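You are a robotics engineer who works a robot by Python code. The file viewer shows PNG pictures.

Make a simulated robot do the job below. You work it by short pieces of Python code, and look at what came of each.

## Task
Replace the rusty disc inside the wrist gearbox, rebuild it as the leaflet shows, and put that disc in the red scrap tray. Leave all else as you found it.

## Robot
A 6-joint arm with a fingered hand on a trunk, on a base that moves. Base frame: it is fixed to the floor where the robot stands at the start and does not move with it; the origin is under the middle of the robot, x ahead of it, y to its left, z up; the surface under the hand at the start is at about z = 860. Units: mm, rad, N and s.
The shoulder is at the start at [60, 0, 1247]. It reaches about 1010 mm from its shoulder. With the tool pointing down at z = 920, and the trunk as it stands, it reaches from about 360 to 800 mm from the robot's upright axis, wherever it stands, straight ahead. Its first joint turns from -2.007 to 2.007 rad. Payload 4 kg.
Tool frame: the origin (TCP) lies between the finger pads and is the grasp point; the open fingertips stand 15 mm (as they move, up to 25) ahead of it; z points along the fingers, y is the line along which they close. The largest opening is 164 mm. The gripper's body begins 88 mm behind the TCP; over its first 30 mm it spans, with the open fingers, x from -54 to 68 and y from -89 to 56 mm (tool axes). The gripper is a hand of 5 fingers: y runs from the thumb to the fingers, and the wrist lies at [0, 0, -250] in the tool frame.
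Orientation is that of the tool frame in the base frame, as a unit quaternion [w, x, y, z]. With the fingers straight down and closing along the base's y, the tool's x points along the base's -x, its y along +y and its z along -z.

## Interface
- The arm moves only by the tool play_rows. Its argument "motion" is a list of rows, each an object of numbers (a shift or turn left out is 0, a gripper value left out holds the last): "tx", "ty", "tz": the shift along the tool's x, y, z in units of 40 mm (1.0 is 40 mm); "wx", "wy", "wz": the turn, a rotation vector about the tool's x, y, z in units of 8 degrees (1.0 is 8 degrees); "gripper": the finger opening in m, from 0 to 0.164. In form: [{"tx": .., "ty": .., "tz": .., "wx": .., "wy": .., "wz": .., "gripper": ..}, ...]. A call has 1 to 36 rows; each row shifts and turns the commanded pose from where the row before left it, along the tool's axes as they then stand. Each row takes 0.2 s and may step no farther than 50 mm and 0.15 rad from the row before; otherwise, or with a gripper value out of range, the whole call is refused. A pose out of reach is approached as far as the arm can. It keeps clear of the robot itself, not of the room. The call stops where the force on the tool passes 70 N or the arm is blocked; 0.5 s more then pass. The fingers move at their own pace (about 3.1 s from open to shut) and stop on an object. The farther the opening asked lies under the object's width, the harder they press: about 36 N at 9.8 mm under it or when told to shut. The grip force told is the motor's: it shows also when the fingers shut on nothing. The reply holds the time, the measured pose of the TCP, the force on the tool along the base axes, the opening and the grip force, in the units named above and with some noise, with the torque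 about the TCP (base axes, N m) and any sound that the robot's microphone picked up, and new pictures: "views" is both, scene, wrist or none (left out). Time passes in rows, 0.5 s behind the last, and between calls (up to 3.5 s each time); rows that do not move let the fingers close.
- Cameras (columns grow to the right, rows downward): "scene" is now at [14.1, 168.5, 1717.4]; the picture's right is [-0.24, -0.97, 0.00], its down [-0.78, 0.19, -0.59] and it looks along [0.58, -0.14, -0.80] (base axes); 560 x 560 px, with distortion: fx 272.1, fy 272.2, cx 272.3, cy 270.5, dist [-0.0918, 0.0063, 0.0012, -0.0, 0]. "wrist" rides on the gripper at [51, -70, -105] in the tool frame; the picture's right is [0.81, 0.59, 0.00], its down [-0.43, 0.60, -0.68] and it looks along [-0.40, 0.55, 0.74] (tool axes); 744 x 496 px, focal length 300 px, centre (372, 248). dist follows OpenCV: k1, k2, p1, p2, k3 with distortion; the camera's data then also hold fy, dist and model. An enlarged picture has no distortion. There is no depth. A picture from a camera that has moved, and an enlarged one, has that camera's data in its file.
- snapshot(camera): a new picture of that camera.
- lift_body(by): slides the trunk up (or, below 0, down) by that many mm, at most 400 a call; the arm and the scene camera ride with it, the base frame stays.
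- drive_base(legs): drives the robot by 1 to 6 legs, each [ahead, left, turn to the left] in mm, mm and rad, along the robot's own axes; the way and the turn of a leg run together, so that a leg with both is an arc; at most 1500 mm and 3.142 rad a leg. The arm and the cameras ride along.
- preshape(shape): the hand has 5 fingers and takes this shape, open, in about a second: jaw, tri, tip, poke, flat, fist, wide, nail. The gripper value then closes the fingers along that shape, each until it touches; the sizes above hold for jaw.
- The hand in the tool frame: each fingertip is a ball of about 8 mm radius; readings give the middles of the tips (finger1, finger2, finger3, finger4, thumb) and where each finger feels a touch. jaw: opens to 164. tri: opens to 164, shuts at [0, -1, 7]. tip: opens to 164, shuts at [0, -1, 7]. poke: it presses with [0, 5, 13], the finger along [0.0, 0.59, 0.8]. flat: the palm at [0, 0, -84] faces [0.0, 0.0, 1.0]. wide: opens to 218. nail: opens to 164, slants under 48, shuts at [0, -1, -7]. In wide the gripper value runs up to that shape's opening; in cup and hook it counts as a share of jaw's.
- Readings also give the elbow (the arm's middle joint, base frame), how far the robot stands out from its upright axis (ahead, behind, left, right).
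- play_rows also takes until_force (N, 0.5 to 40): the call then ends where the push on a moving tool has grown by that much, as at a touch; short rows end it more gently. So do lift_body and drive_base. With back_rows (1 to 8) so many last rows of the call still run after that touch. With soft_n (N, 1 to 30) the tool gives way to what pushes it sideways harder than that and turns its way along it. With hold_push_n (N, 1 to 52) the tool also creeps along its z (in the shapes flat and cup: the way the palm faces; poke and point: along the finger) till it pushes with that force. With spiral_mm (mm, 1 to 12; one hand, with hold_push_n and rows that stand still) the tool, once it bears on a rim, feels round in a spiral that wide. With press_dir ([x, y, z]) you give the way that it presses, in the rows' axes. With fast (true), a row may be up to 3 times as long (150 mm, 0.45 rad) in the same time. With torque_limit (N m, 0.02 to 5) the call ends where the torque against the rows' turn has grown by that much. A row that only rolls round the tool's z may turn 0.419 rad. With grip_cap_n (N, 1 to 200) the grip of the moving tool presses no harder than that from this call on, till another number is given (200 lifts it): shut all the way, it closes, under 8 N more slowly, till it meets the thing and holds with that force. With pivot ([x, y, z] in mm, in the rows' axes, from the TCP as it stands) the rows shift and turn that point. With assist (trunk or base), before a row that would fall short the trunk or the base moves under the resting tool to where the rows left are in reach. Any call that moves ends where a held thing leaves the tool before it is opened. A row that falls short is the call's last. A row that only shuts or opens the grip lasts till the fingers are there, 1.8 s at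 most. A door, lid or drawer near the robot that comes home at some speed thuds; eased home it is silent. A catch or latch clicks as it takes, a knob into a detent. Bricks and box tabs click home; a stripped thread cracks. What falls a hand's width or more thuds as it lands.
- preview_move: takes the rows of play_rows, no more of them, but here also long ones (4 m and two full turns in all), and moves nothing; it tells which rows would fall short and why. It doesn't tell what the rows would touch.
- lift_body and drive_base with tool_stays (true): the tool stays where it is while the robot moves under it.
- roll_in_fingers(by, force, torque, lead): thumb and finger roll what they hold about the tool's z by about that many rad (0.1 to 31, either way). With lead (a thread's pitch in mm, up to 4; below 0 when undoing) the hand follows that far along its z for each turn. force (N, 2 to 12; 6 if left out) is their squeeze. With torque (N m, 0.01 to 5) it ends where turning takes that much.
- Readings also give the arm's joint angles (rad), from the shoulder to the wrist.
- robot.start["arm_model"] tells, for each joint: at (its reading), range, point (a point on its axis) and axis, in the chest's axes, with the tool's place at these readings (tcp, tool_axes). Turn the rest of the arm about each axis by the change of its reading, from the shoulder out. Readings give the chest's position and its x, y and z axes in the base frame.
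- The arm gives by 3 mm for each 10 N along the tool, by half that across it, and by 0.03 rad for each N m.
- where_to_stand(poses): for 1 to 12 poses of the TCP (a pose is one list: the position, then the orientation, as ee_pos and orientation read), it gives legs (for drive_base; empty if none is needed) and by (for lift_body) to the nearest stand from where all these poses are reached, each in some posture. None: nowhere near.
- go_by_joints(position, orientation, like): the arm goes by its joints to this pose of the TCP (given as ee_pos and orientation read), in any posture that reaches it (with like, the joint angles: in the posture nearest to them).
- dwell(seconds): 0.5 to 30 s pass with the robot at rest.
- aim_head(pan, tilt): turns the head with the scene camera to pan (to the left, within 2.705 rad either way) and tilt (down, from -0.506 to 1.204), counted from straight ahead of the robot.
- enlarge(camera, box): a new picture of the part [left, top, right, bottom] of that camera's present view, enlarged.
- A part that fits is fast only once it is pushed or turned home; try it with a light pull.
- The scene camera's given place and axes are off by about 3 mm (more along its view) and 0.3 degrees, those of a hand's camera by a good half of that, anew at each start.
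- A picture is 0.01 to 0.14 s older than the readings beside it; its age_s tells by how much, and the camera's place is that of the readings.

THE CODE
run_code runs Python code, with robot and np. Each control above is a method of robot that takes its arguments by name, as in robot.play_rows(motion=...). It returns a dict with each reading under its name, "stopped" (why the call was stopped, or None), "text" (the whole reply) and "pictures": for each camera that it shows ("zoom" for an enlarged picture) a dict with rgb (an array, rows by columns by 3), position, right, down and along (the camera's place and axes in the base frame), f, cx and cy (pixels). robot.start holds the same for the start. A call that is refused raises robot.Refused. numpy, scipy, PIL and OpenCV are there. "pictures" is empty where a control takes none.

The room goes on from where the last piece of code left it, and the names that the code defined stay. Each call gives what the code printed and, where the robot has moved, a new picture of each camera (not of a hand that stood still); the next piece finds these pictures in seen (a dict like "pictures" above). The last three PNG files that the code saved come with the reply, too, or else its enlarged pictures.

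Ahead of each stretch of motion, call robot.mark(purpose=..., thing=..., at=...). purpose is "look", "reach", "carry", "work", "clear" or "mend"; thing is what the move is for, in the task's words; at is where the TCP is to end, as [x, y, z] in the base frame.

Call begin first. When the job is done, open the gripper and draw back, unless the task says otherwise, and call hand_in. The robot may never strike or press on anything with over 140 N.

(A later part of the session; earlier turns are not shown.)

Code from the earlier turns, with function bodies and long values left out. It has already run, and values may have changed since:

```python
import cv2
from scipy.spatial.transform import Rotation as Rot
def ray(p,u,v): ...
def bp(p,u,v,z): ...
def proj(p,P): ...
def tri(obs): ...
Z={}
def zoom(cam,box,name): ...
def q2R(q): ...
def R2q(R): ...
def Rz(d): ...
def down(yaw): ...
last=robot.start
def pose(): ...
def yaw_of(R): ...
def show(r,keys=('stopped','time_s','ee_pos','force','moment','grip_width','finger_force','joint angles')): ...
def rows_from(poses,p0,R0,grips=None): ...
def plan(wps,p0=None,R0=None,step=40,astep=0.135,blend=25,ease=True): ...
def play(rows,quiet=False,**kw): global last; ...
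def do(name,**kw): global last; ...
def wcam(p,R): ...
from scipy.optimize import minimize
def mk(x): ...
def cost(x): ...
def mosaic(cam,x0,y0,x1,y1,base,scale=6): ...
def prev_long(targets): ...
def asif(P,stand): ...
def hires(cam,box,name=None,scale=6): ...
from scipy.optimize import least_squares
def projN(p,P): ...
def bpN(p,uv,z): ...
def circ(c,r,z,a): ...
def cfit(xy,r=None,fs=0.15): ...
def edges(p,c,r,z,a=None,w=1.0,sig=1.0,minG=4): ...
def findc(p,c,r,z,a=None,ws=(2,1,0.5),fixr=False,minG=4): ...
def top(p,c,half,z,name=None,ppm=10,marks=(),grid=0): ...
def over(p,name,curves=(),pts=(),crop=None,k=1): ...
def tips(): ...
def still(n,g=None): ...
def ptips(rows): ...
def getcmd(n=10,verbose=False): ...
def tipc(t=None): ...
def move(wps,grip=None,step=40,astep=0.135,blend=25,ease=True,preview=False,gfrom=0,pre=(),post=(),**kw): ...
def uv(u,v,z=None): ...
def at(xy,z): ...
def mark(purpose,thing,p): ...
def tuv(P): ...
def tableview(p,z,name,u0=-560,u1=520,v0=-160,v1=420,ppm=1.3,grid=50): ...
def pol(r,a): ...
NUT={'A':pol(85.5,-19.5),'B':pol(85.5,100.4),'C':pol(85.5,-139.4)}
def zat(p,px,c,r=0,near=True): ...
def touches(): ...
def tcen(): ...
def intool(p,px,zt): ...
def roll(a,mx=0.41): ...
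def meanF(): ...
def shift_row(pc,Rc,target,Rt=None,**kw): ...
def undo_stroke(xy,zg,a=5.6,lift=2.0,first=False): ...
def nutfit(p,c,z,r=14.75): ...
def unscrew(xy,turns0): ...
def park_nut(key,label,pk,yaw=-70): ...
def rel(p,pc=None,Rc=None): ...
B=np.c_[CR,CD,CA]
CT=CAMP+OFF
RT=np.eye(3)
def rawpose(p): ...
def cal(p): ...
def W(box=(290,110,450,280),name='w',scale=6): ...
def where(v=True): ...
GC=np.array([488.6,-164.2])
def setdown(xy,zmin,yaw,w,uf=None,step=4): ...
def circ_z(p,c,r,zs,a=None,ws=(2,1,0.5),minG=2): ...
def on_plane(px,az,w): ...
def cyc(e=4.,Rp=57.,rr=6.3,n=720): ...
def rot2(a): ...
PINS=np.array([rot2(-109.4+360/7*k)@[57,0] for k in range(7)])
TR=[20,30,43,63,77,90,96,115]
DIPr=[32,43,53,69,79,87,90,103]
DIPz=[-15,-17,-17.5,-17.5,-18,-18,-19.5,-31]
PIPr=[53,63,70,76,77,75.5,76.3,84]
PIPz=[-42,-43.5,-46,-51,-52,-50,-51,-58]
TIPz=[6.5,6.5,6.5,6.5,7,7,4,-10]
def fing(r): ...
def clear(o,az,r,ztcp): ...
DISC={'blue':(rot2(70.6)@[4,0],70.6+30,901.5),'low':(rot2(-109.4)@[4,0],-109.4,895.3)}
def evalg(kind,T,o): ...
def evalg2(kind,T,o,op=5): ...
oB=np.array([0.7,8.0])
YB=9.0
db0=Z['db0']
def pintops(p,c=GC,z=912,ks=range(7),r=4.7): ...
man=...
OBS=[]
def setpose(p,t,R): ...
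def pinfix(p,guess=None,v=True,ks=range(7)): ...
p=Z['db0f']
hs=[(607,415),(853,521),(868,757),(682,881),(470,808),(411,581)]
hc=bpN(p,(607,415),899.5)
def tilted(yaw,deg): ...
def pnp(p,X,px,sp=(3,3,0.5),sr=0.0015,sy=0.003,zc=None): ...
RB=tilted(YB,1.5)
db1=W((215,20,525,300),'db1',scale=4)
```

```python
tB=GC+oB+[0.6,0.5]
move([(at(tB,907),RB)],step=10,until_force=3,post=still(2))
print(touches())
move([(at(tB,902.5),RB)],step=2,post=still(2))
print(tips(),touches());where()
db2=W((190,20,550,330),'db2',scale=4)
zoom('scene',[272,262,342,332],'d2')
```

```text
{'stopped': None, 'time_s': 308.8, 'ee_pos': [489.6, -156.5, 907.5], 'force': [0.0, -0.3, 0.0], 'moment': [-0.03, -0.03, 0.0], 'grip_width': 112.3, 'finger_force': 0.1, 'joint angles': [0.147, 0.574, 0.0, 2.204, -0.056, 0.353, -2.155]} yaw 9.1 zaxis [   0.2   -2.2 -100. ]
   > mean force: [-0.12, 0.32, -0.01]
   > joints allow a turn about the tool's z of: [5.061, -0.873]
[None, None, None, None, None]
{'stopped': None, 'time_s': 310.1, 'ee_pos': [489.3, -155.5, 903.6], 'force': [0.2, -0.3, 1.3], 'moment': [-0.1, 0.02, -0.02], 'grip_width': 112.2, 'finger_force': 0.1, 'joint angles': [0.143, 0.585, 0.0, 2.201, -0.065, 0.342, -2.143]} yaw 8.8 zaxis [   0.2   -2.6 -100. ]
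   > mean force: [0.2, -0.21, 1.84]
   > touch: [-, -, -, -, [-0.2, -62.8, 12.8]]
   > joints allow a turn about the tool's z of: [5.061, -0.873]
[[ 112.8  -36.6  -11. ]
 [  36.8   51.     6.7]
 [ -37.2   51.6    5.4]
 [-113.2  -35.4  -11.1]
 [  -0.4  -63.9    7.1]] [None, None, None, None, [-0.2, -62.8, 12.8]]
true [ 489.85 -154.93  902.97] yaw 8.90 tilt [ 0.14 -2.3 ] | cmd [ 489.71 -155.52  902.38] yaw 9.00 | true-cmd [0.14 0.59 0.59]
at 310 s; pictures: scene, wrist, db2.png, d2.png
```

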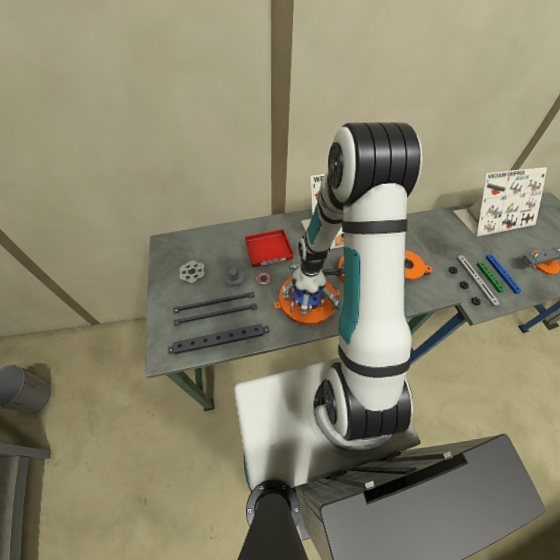

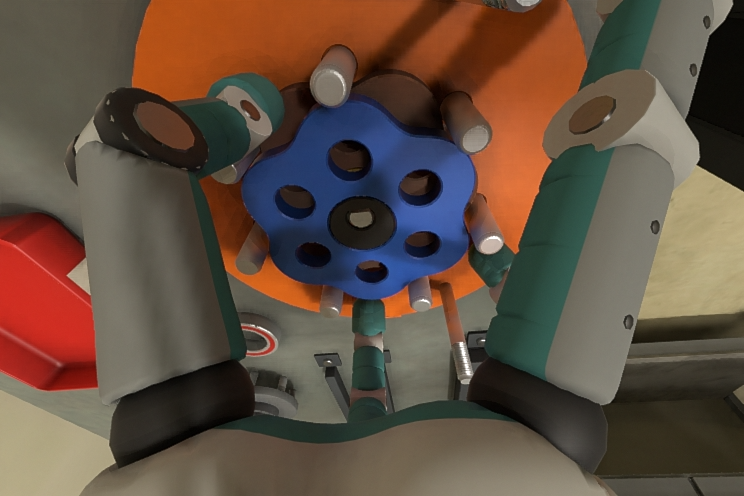

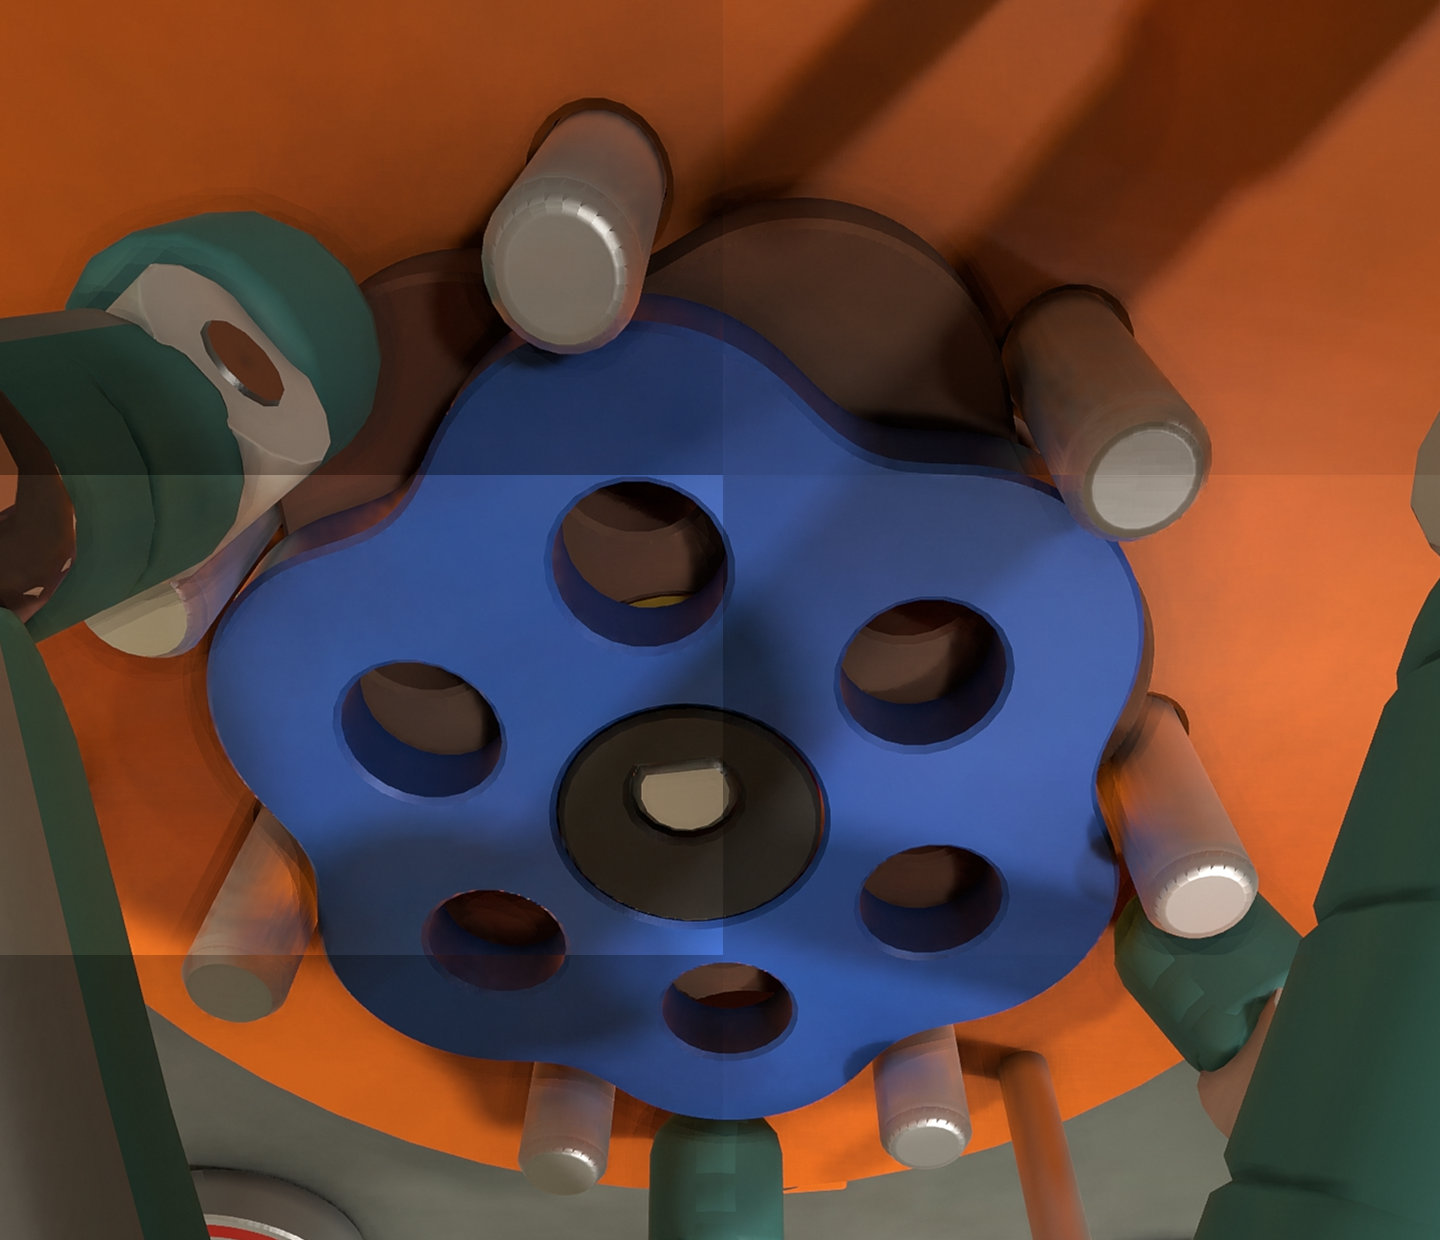

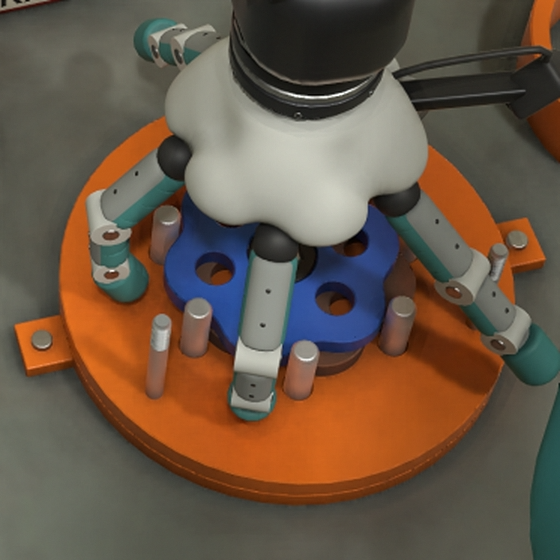

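```python
play([{'tz':1/40},{'tz':0.8/40},{},{}])
print(tips(),touches())
play([{'gripper':0.0},{},{},{}],grip_cap_n=8)
print(tips(),touches());where()
db3=W((190,20,550,330),'db3',scale=4)
```

```text
{'stopped': None, 'time_s': 311.0, 'ee_pos': [488.8, -157.4, 901.5], 'force': [-0.7, 0.1, 4.5], 'moment': [-0.25, -0.03, -0.01], 'grip_width': 112.2, 'finger_force': 0.0, 'joint angles': [0.143, 0.588, 0.0, 2.199, -0.075, 0.339, -2.131]} yaw 8.7 zaxis [   0.2   -3.  -100. ]
   > mean force: [-0.36, -0.32, 4.36]
   > touch: [-, -, -, -, [-0.1, -62.4, 12.3]]
   > joints allow a turn about the tool's z of: [5.061, -0.873]
[[ 112.8  -36.6  -11. ]
 [  36.8   51.     6.7]
 [ -37.2   51.6    5.4]
 [-113.2  -35.4  -11.1]
 [  -0.4  -63.9    7.1]] [None, None, None, None, [-0.1, -62.4, 12.3]]
{'stopped': None, 'time_s': 313.5, 'ee_pos': [489.1, -155.9, 903.2], 'force': [-1.1, 0.1, 7.7], 'moment': [-0.34, -0.01, -0.08], 'grip_width': 88.6, 'finger_force': 7.7, 'joint angles': [0.141, 0.583, 0.0, 2.203, -0.079, 0.339, -2.126]} yaw 8.9 zaxis [  0.2  -3.2 -99.9]
   > mean force: [-0.73, 0.33, 6.31]
   > touch: [-, [29.8, 39.1, 6.9], [-31.4, 40.4, 7.3], -, [-0.3, -54.5, 11.7]]
   > joints allow a turn about the tool's z of: [5.061, -0.873]
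[[ 97.  -32.3   1.5]
 [ 31.5  41.5   6.9]
 [-31.5  42.2   6.9]
 [-90.8 -29.5   5.3]
 [  0.3 -52.2   5.9]] [None, [29.8, 39.1, 6.9], [-31.4, 40.4, 7.3], None, [-0.3, -54.5, 11.7]]
true [ 488.57 -155.72  904.84] yaw 8.85 tilt [ 0.47 -3.19] | cmd [ 489.84 -155.83  900.74] yaw 8.99 | true-cmd [-1.27  0.11  4.1 ]
at 314 s; pictures: scene, wrist, db3.png
```

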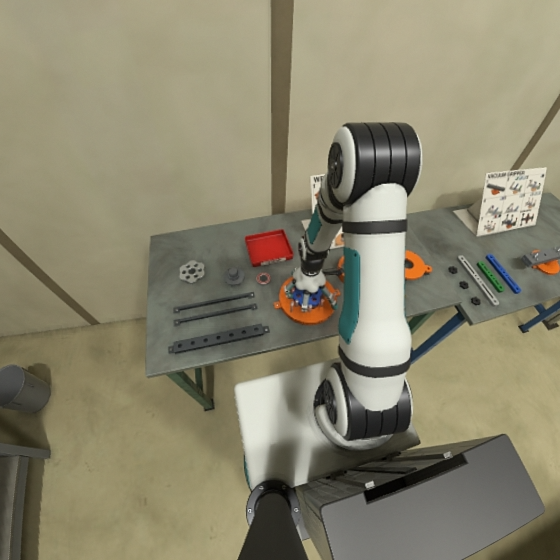

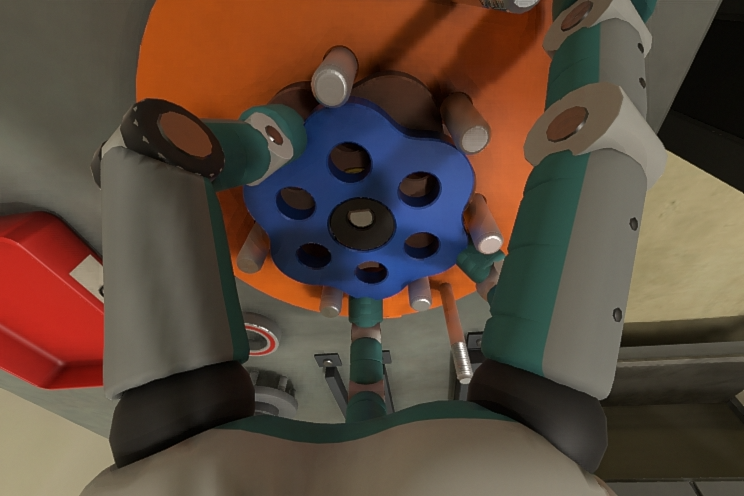

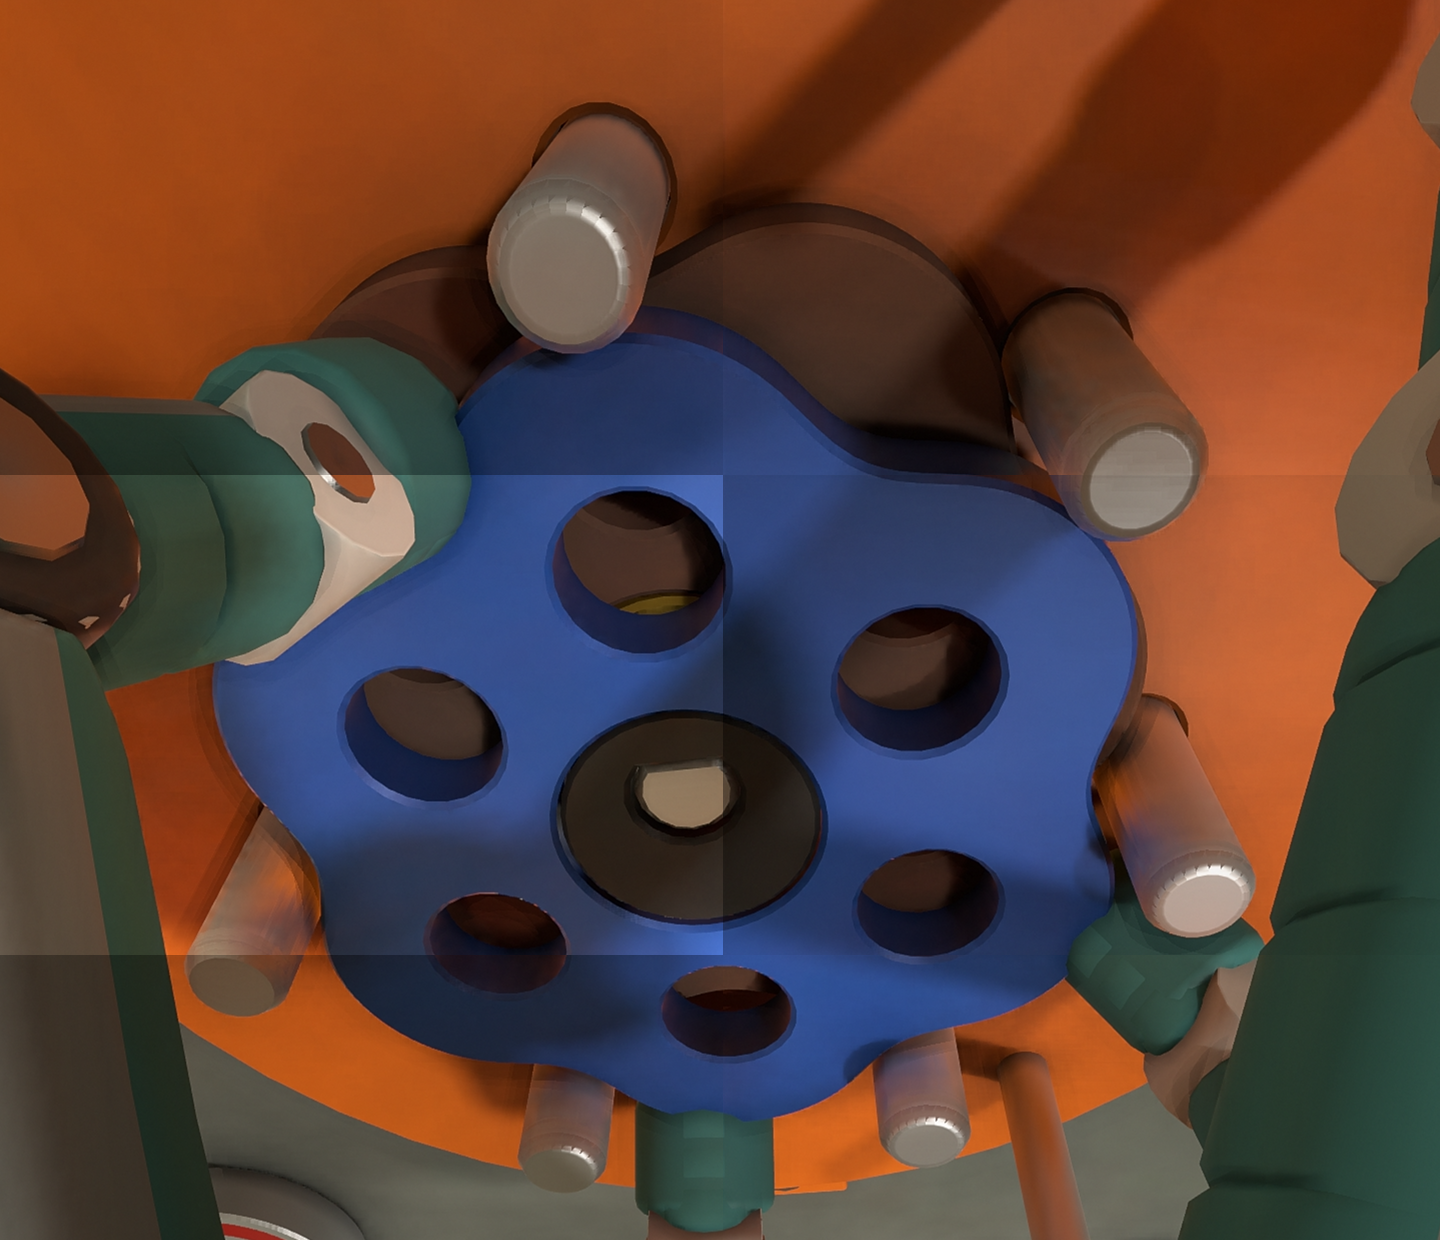

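```python
mark('carry','blue disc',at(uv(335,41),885))
move([(at(tB,909),RB)],step=2.5,post=still(2))
print(tips(),touches());where()
db4=W((190,20,550,330),'db4',scale=4)
```

```text
{'stopped': None, 'time_s': 315.1, 'ee_pos': [488.8, -156.2, 908.7], 'force': [-1.4, 2.2, 4.0], 'moment': [-0.45, -0.07, -0.05], 'grip_width': 86.0, 'finger_force': 8.3, 'joint angles': [0.141, 0.567, 0.0, 2.208, -0.086, 0.349, -2.121]} yaw 8.8 zaxis [  0.3  -3.6 -99.9]
   > mean force: [-1.22, 2.21, 3.82]
   > touch: [-, [30.3, 39.2, 7.3], [-30.5, 38.7, 6.8], -, [0.6, -50.4, 10.7]]
   > joints allow a turn about the tool's z of: [5.061, -0.873]
[[ 88.8 -28.    4.8]
 [ 30.8  41.6   6.8]
 [-31.4  40.5   6.5]
 [-89.3 -29.6   5. ]
 [ -0.5 -48.3   5.8]] [None, [30.3, 39.2, 7.3], [-30.5, 38.7, 6.8], None, [0.6, -50.4, 10.7]]
true [ 488.42 -156.33  909.11] yaw 8.89 tilt [ 0.27 -3.4 ] | cmd [ 489.85 -155.9   908.69] yaw 9.09 | true-cmd [-1.43 -0.43  0.42]
at 315 s; pictures: scene, wrist, db4.png
```

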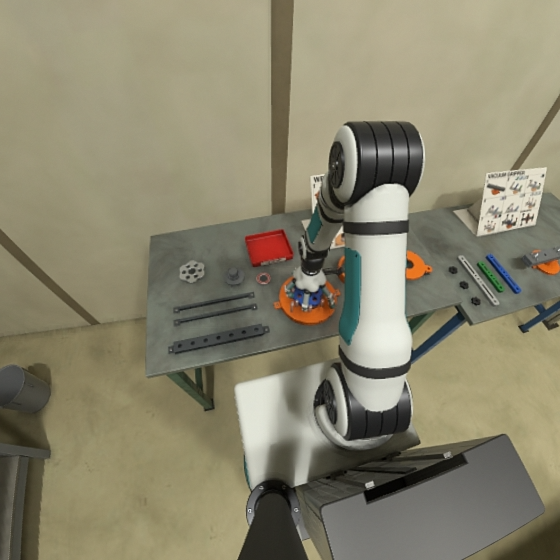

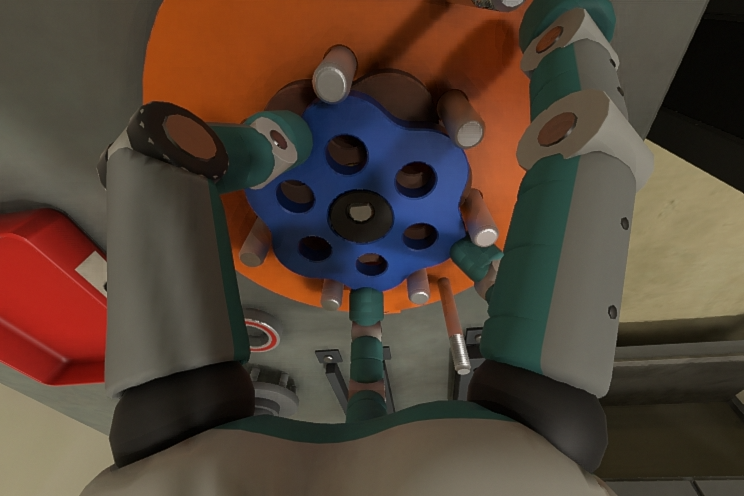

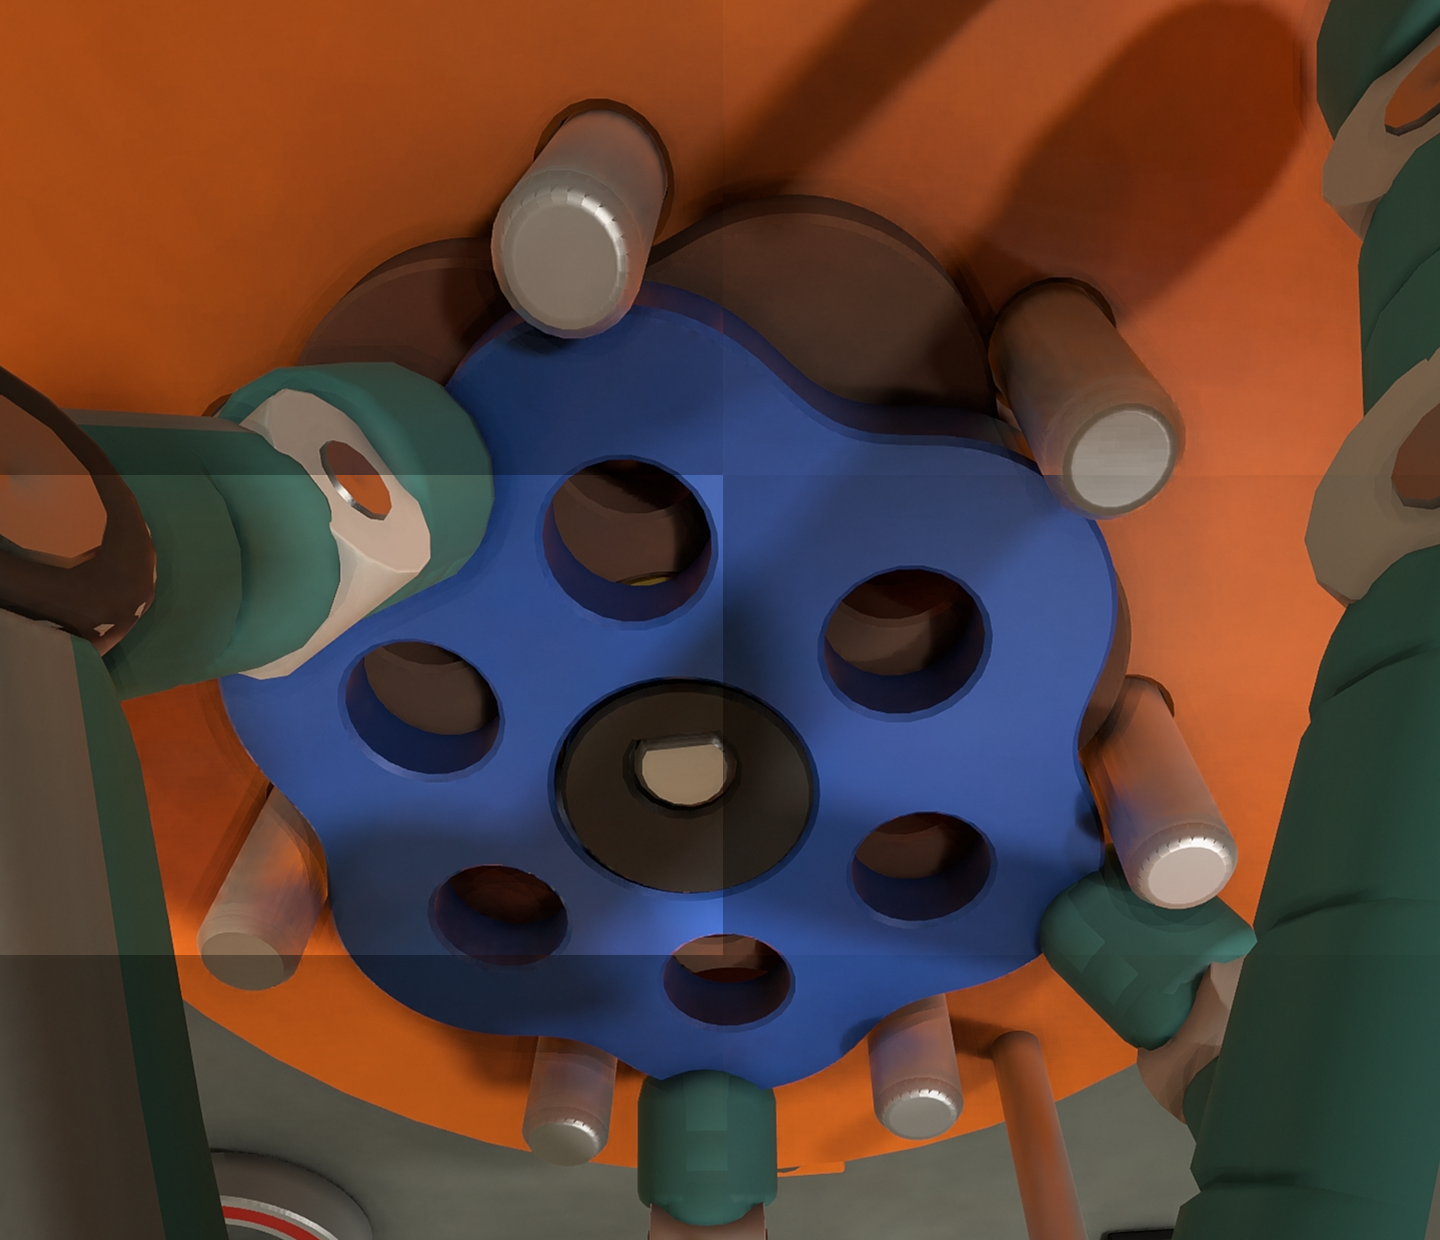

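```python
def fing(r):
    f=lambda a:np.interp(r,TR,a)
    K=np.array([[r,f(TIPz),9.0],[f(DIPr),f(DIPz),9.5],[f(PIPr),f(PIPz),11],[44,-90,11]])
    s=np.linspace(0,1,6)[:,None];return np.vstack([K[i]+s*(K[i+1]-K[i]) for i in range(3)])
OUT={k:(cyc(4,57,6.6,720)[0]@rot2(v[1]).T+v[0]).astype(np.float32) for k,v in DISC.items()}
PATH={k:(cyc(4,57,6.6-4.5,720)[0]@rot2(v[1]).T+v[0],cyc(4,57,2,720)[1]@rot2(v[1]).T) for k,v in DISC.items()}
def evalg3(kind,T,o,op=6,zt=None):
    zt=zt or DISC[kind][2]+2;P,N=PATH[kind];rs=[];ang=[];free=[]
    for az in (T,T+144,T-144):
        e=rot2(az)[:,0];n=rot2(az)[:,1];d=P-o;l=d@n;m=np.where((d@e>0)&(np.sign(l)!=np.sign(np.roll(l,-1))))[0][0]
        rs.append(d[m]@e);ang.append(np.degrees(np.arctan2(N[m]@n,N[m]@e)))
        free.append(-cv2.pointPolygonTest(OUT['low'],tuple(map(float,P[m])),True))
    ro=max(rs)+op;cl=[]
    for az,r in zip((T,T+144,T-144),rs): cl.append(np.min([clear(o,az,rr,zt) for rr in (r-1,(r+ro)/2,ro)],0))
    for az in (T+72,T-72): cl.append(np.min([clear(o,az,rr,zt) for rr in (94,104,115)],0))
    return np.array(rs),np.array(ang),np.array(cl),np.array(free)
def search(kind,cost,Ts=np.arange(-180,180,10.),n=8):
    out=[]
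    for T in Ts:
        st=np.r_[T,DISC[kind][0]-4*rot2(T)[:,0]]
        s=minimize(lambda x:cost(*evalg3(kind,x[0],x[1:])),st,method='Nelder-Mead',options=dict(maxfev=200,initial_simplex=st+np.array([[0,0,0],[4,0,0],[0,4,0],[0,0,4]])))
        out.append((s.fun,s.x))
    out.sort(key=lambda a:a[0]);sel=[]
    for fv,x in out:
        if all(abs((x[0]-y+180)%360-180)>6 for y in sel):
            sel.append(x[0]);rs,ang,cl,fr=evalg3(kind,x[0],x[1:]);print(kind,round(fv,2),x,'r',rs,'ang',ang,'pins',cl[:3,0],'studs',cl[:,1],'free',fr)
            if len(sel)>=n: break
search('blue',lambda rs,ang,cl,fr:-min(cl[:,0].min(),cl[:,1].min()+1,3.5)+0.05*np.ptp(rs)+0.04*np.abs(ang).max()+0.6*max(0,3-fr.min()))
search('low',lambda rs,ang,cl,fr:-min(cl[:,0].min(),cl[:,1].min()+1,3.5)+0.15*np.ptp(rs)+0.05*np.abs(ang).max())
q=pinfix(db3);t,R=q['true'];print(t[:2]-GC)
```

```text
blue -2.59 [-34.82  -6.66   0.67] r [62.63 56.74 50.3 ] ang [ 1.65 -7.43 -5.35] pins [4.45 3.99 3.5 ] studs [14.18  5.33 40.88 63.5  25.57] free [3.91 9.8  4.14]
blue -1.0 [171.18  15.71  -6.98] r [72.8  40.59 48.75] ang [ -5.34  10.2  -15.09] pins [7.79 4.09 6.38] studs [45.7  15.92 35.28 35.28  2.51] free [ 2.52  4.14 13.95]
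blue -0.75 [-46.56  21.55 -12.26] r [32.87 73.67 79.53] ang [10.48 -7.73  0.62] pins [3.5  3.56 5.87] studs [17.47 15.34 43.54 34.78 40.48] free [ 4.38 16.23  3.2 ]
blue -0.69 [-172.19  -23.41    4.75] r [33.77 78.96 72.42] ang [-13.44   0.74   6.25] pins [4.11 7.13 3.5 ] studs [39.96 16.58 39.44 17.83 28.25] free [ 3.91  2.97 15.89]
blue 1.82 [-181.47   -1.88   -6.04] r [55.08 54.55 63.42] ang [ 6.12 -7.47 14.99] pins [-0.78 -0.78 -0.78] studs [37.   18.03 52.22 29.6  -1.78] free [5.56 5.8  7.93]
blue 2.32 [-85.07  -5.54   8.47] r [60.44 57.71 50.78] ang [14.59  2.76  4.13] pins [3.54 8.68 3.61] studs [51.13 34.09 27.29  2.5  21.29] free [-4.91 18.46 14.64]
blue 2.37 [-131.67    6.32    2.73] r [57.77 54.19 58.4 ] ang [-17.79  -3.21   5.39] pins [3.51 5.65 3.55] studs [ 6.92 31.64 15.62 35.71 54.91] free [-5.24 14.31 16.23]
blue 3.63 [87.94 10.61 14.12] r [46.75 69.26 60.26] ang [  0.33 -21.4   21.43] pins [3.79 3.3  3.3 ] studs [14.03 14.46 19.53 47.9  49.2 ] free [16.56 -5.24  4.14]
low -0.89 [15.42 -3.85 -4.76] r [54.58 56.87 55.6 ] ang [-24.42   1.18   9.72] pins [2.46 2.46 5.  ] studs [30.04 57.7   1.46  1.46 43.25] free [4.5 4.5 4.5]
low -0.8 [-34.36  -6.24   1.04] r [63.5  51.16 51.16] ang [-16.55  17.1   14.29] pins [5.67 3.5  3.5 ] studs [12.6   4.82 40.7  61.63 25.66] free [4.5 4.5 4.5]
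low -0.11 [117.66   5.62 -10.41] r [65.76 51.37 48.59] ang [ 14.44  -7.2  -15.02] pins [5.5  3.43 9.65] studs [15.22 49.49  2.43 17.77 57.85] free [4.5 4.5 4.5]
low 1.59 [-65.65  -2.56 -19.98] r [43.71 68.26 63.87] ang [ -0.43 -28.12  19.16] pins [3.5  3.71 6.01] studs [58.94 25.51 53.84  2.77  2.5 ] free [4.5 4.5 4.5]
low 1.76 [65.07  2.03 -4.69] r [53.49 60.41 57.16] ang [21.55 -9.01  6.95] pins [0.56 0.36 5.86] studs [38.23 -0.64 61.39 37.83 -0.64] free [4.5 4.5 4.5]
low 1.76 [168.53  10.91   0.18] r [69.7  49.42 42.6 ] ang [ -4.95  -8.48 -23.99] pins [3.5 3.5 9.1] studs [55.86 17.08 40.96 23.8   2.5 ] free [4.5 4.5 4.5]
low 1.78 [-133.5     5.75    3.18] r [68.42 44.01 44.01] ang [  7.42 -20.43 -32.27] pins [8.17 3.5  3.5 ] studs [ 2.87 29.52 16.96 37.21 51.39] free [4.5 4.5 4.5]
low 1.85 [-83.24  -0.26   6.27] r [68.67 43.11 45.47] ang [-0.62 30.38 18.27] pins [10.82  3.5   3.5 ] studs [59.01 36.83 26.31  3.75 14.38] free [4.5 4.5 4.5]
pinfix n=5 rms 0.21 [ 489.18 -156.65  903.19] yaw 8.64 tilt [ 0.36 -3.22] moved [ 0.61 -0.93 -1.66]
[0.58 7.55]
at 315 s; pictures: none, as the robot has not moved
```

```python
oB=np.array([-6.6,0.7]);YB=55.2
mark('mend','blue disc',at(GC+oB,903))
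play([{'gripper':0.112}],quiet=True)
move([(at(tB,940),RB),(at(GC+oB,975),down(30))],step=25,blend=8,grip=122,gfrom=0.6)
do('drive_base',legs=[[35,-55,0]],tool_stays=True)
print(last['robot x, y, heading'],tuv(np.array(last['robot x, y, heading'][:2])))
prev_long([(at(GC+oB,940),down(YB)),(at(GC+oB,895),down(YB+3)),(at(GC+oB,1000),down(YB)),(at(uv(397,228),960),down(0)),(at(uv(397,228),875),down(0)),(at(NUT['B'],1000),down(-100)),(at(NUT['B'],946),down(-100)),(at(uv(-160,-70),875),down(-109)),(at(uv(80,265),890),down(-109))])
```

```text
{'stopped': None, 'time_s': 319.2, 'ee_pos': [481.5, -164.2, 975.9], 'force': [-0.4, -0.7, 0.1], 'moment': [-0.01, -0.01, 0.01], 'grip_width': 118.8, 'finger_force': 0.1, 'joint angles': [0.183, 0.394, 0.0, 2.229, -0.002, 0.515, -2.606]} yaw 29.9 zaxis [   0.1   -0.2 -100. ]
   > joints allow a turn about the tool's z of: [5.585, -0.349]
{'stopped': None, 'time_s': 321.3, 'ee_pos': [483.5, -163.4, 974.8], 'force': [0.2, 0.2, 1.1], 'moment': [0.01, 0.01, -0.02], 'grip_width': 118.8, 'finger_force': 0.1, 'joint angles': [0.052, 0.319, 0.0, 2.356, -0.003, 0.463, -2.473]} yaw 29.9 zaxis [  -0.1   -0.4 -100. ]
[87.1, -4.8, -0.332] [  19.69 -433.62]
every row is in reach
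fingertips at the last pose, as now bent (base frame): [[769.0, -56.0, 902.0], [833.0, -156.0, 884.0], [806.0, -232.0, 884.0], [696.0, -269.0, 902.0], [702.0, -153.0, 884.0]]
at 321 s; pictures: scene, wrist
```

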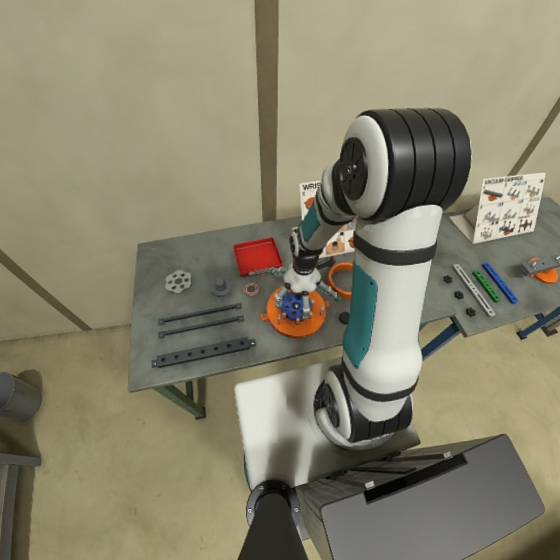

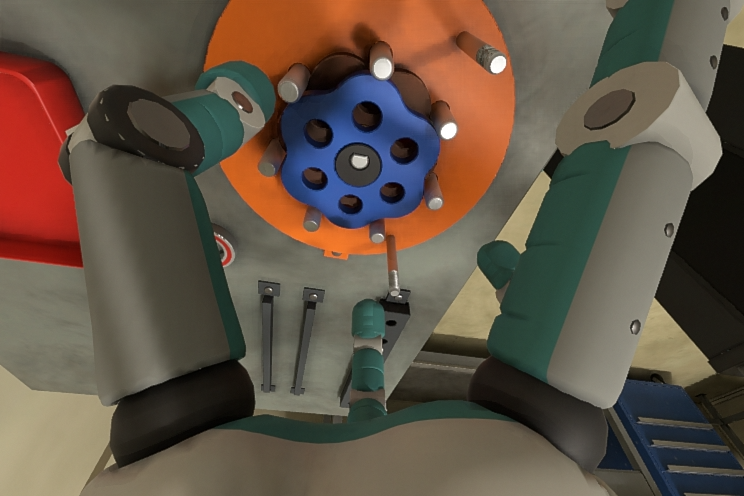

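```python
ZP=912.8;PINS=np.array([rot2(-109.4+360/7*k)@[56.8,0] for k in range(7)])
def pinfix(p,v=True,ks=range(7),zc=None):
    q=p
    for it in range(2):
        X=[];px=[]
        for k in ks:
            best=None
            for off in ([(0,0)] if it else [(0,0),(1.5,0),(-1.5,0),(0,1.5),(0,-1.5),(2,2),(-2,2),(2,-2),(-2,-2)]):
                try:
                    x,uvv,qq=findc(q,GC+PINS[k]+off,5.0,ZP,a=np.arange(0,360,6.),ws=(1.0,0.6,0.4) if not it else (0.6,0.4),minG=1.5)
                    if qq[0]>=36 and 4.0<x[2]<5.4 and np.linalg.norm(x[:2]-GC-PINS[k])<(5 if not it else 1) and (best is None or qq[0]/(qq[2]+.1)>best[0]): best=(qq[0]/(qq[2]+.1),x)
                except Exception: pass
            if best: X.append(np.r_[GC+PINS[k],ZP]);px.append(projN(q,np.r_[best[1][:2],ZP]))
        q,rms=pnp(p,X,px,zc=zc)
    t,R=q['true']
    if v: print('pinfix n=%d rms %.2f'%(len(X),rms),t,'rel',t[:2]-GC,'yaw %.2f'%yaw_of(R),'tilt',R[:2,2]*100,'moved',t-p['true'][0])
    return q
p=W((235,20,505,270),'db5',scale=4);where();q=pinfix(p)
move([(at(GC+oB,955),down(YB)),(at(GC+oB,932),down(YB))],grip=120,step=15,blend=8,post=still(2))
p=W((215,20,525,300),'db6',scale=4);where();q=pinfix(p);print('want',oB,tips())
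```

```text
true [ 482.75 -162.31  974.91] yaw 29.87 tilt [ 0.09 -0.29] | cmd [ 482.92 -163.52  975.03] yaw 29.86 | true-cmd [-0.17  1.21 -0.11]
pinfix n=7 rms 0.11 [ 482.49 -164.57  975.28] rel [-6.11 -0.37] yaw 29.88 tilt [ 0.13 -0.25] moved [-0.26 -2.26  0.36]
{'stopped': None, 'time_s': 322.9, 'ee_pos': [482.4, -163.8, 931.4], 'force': [-0.3, -1.0, 0.0], 'moment': [0.0, -0.01, 0.02], 'grip_width': 121.2, 'finger_force': 0.1, 'joint angles': [0.054, 0.447, 0.0, 2.342, 0.002, 0.349, -2.923]} yaw 55.3 zaxis [   0.2    0.1 -100. ]
   > mean force: [-0.15, 0.1, -0.08]
   > joints allow a turn about the tool's z of: [5.934, 0.0]
true [ 481.83 -162.57  930.87] yaw 55.20 tilt [ 0.12 -0.17] | cmd [ 482.04 -163.39  931.91] yaw 55.23 | true-cmd [-0.21  0.81 -1.03]
pinfix n=7 rms 0.23 [ 482.61 -164.61  930.93] rel [-5.99 -0.41] yaw 55.40 tilt [ 0.07 -0.06] moved [ 0.78 -2.04  0.06]
want [-6.6  0.7] [[ 113.   -37.4  -11.1]
 [  40.8   55.1    7.2]
 [ -39.8   55.8    7. ]
 [-112.   -35.7  -10.3]
 [   0.1  -67.7    6.6]]
at 323 s; pictures: scene, wrist, db5.png, db6.png
```

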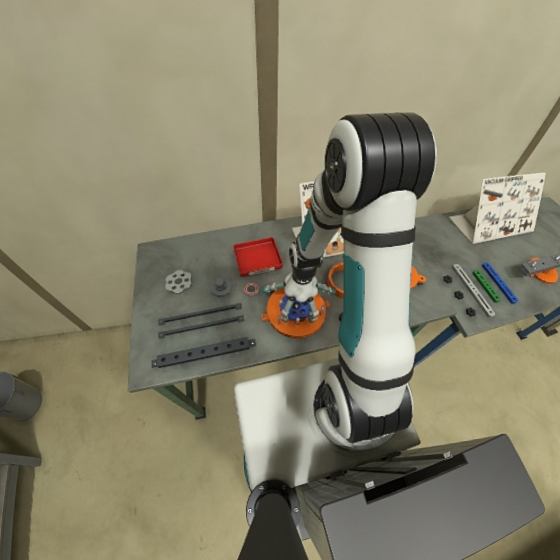

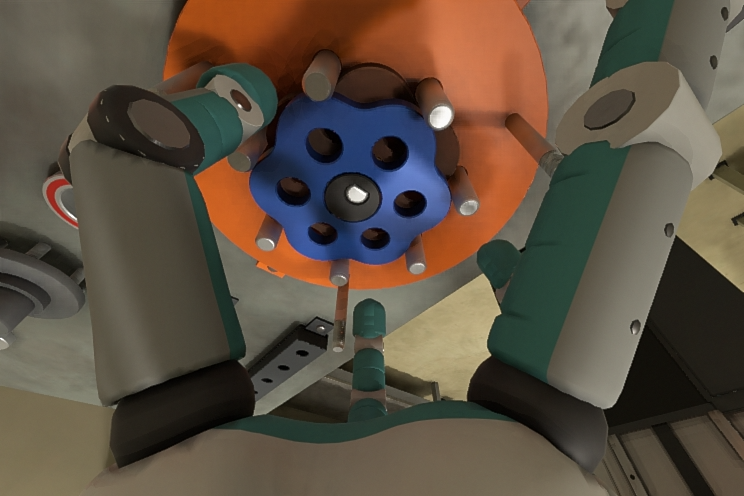

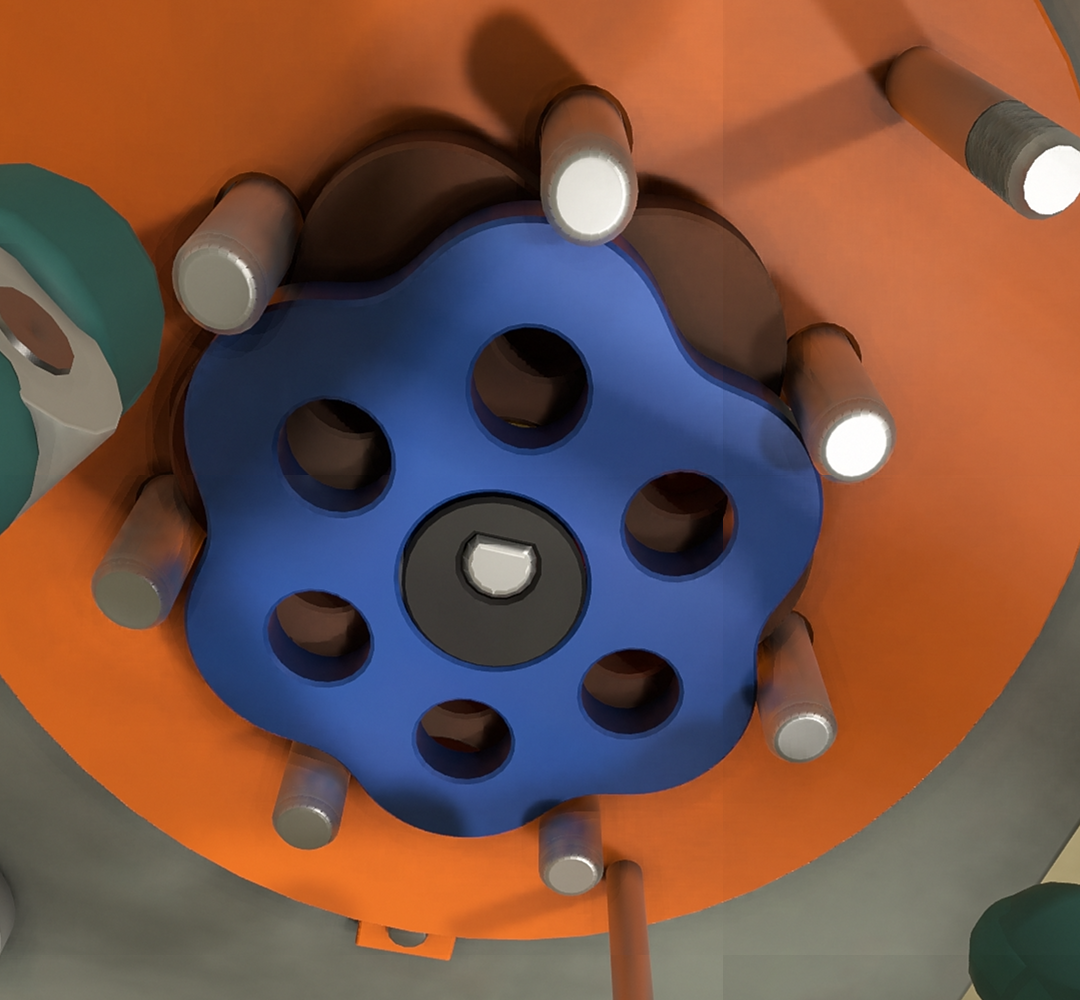

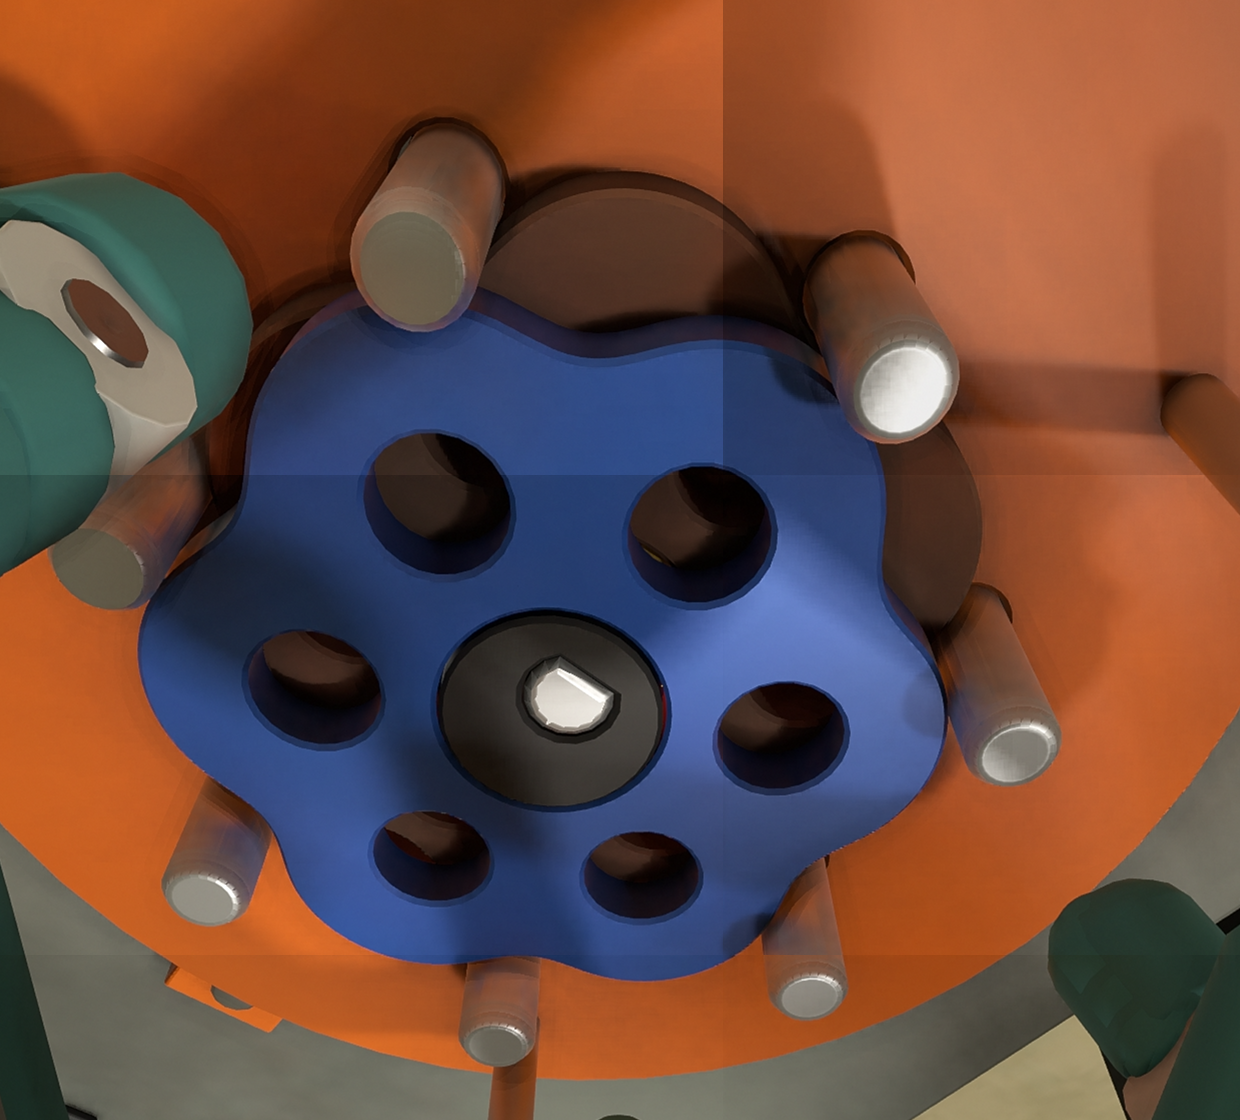

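```python
tB=GC+oB+[-0.4,0.9]
move([(at(tB,902.5),down(YB))],step=8,until_force=3,post=still(2))
print(tips(),touches())
p=W((190,20,550,330),'db7',scale=4);q=pinfix(p)
play([{'gripper':0.0},{},{},{}],grip_cap_n=5)
print(tips(),touches())
p=W((190,20,550,330),'db8',scale=4)
```

```text
{'stopped': None, 'time_s': 324.8, 'ee_pos': [482.1, -162.7, 902.2], 'force': [-0.6, 0.0, -0.1], 'moment': [0.0, 0.0, 0.0], 'grip_width': 121.2, 'finger_force': 0.0, 'joint angles': [0.054, 0.534, 0.0, 2.327, 0.002, 0.278, -2.923]} yaw 55.3 zaxis [   0.2    0.1 -100. ]
   > mean force: [0.34, 0.38, 0.03]
   > joints allow a turn about the tool's z of: [5.934, 0.0]
[[ 113.   -37.4  -11.1]
 [  40.8   55.1    7.2]
 [ -39.8   55.8    7. ]
 [-112.   -35.7  -10.3]
 [   0.1  -67.7    6.6]] [None, None, None, None, None]
pinfix n=7 rms 0.14 [ 482.11 -164.71  901.64] rel [-6.49 -0.51] yaw 55.35 tilt [ 0.07 -0.19] moved [ 0.6  -1.98 -0.64]
{'stopped': None, 'time_s': 327.6, 'ee_pos': [482.2, -162.7, 902.3], 'force': [0.1, 0.1, -0.5], 'moment': [0.01, 0.01, 0.0], 'grip_width': 97.4, 'finger_force': 4.7, 'joint angles': [0.054, 0.534, 0.0, 2.327, 0.002, 0.278, -2.923]} yaw 55.2 zaxis [   0.2    0.1 -100. ]
   > mean force: [-0.35, 0.02, 0.13]
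   > touch: [-, [26.4, 35.2, 6.4], [-28.5, 40.8, 7.0], -, [0.0, -58.2, 6.7]]
   > joints allow a turn about the tool's z of: [5.934, 0.0]
[[ 95.  -31.9   1.8]
 [ 27.5  38.4   6.9]
 [-32.1  44.9   7.4]
 [-95.6 -31.9   2.2]
 [  0.1 -62.    6.4]] [None, [26.4, 35.2, 6.4], [-28.5, 40.8, 7.0], None, [0.0, -58.2, 6.7]]
at 328 s; pictures: scene, wrist, db7.png, db8.png
```

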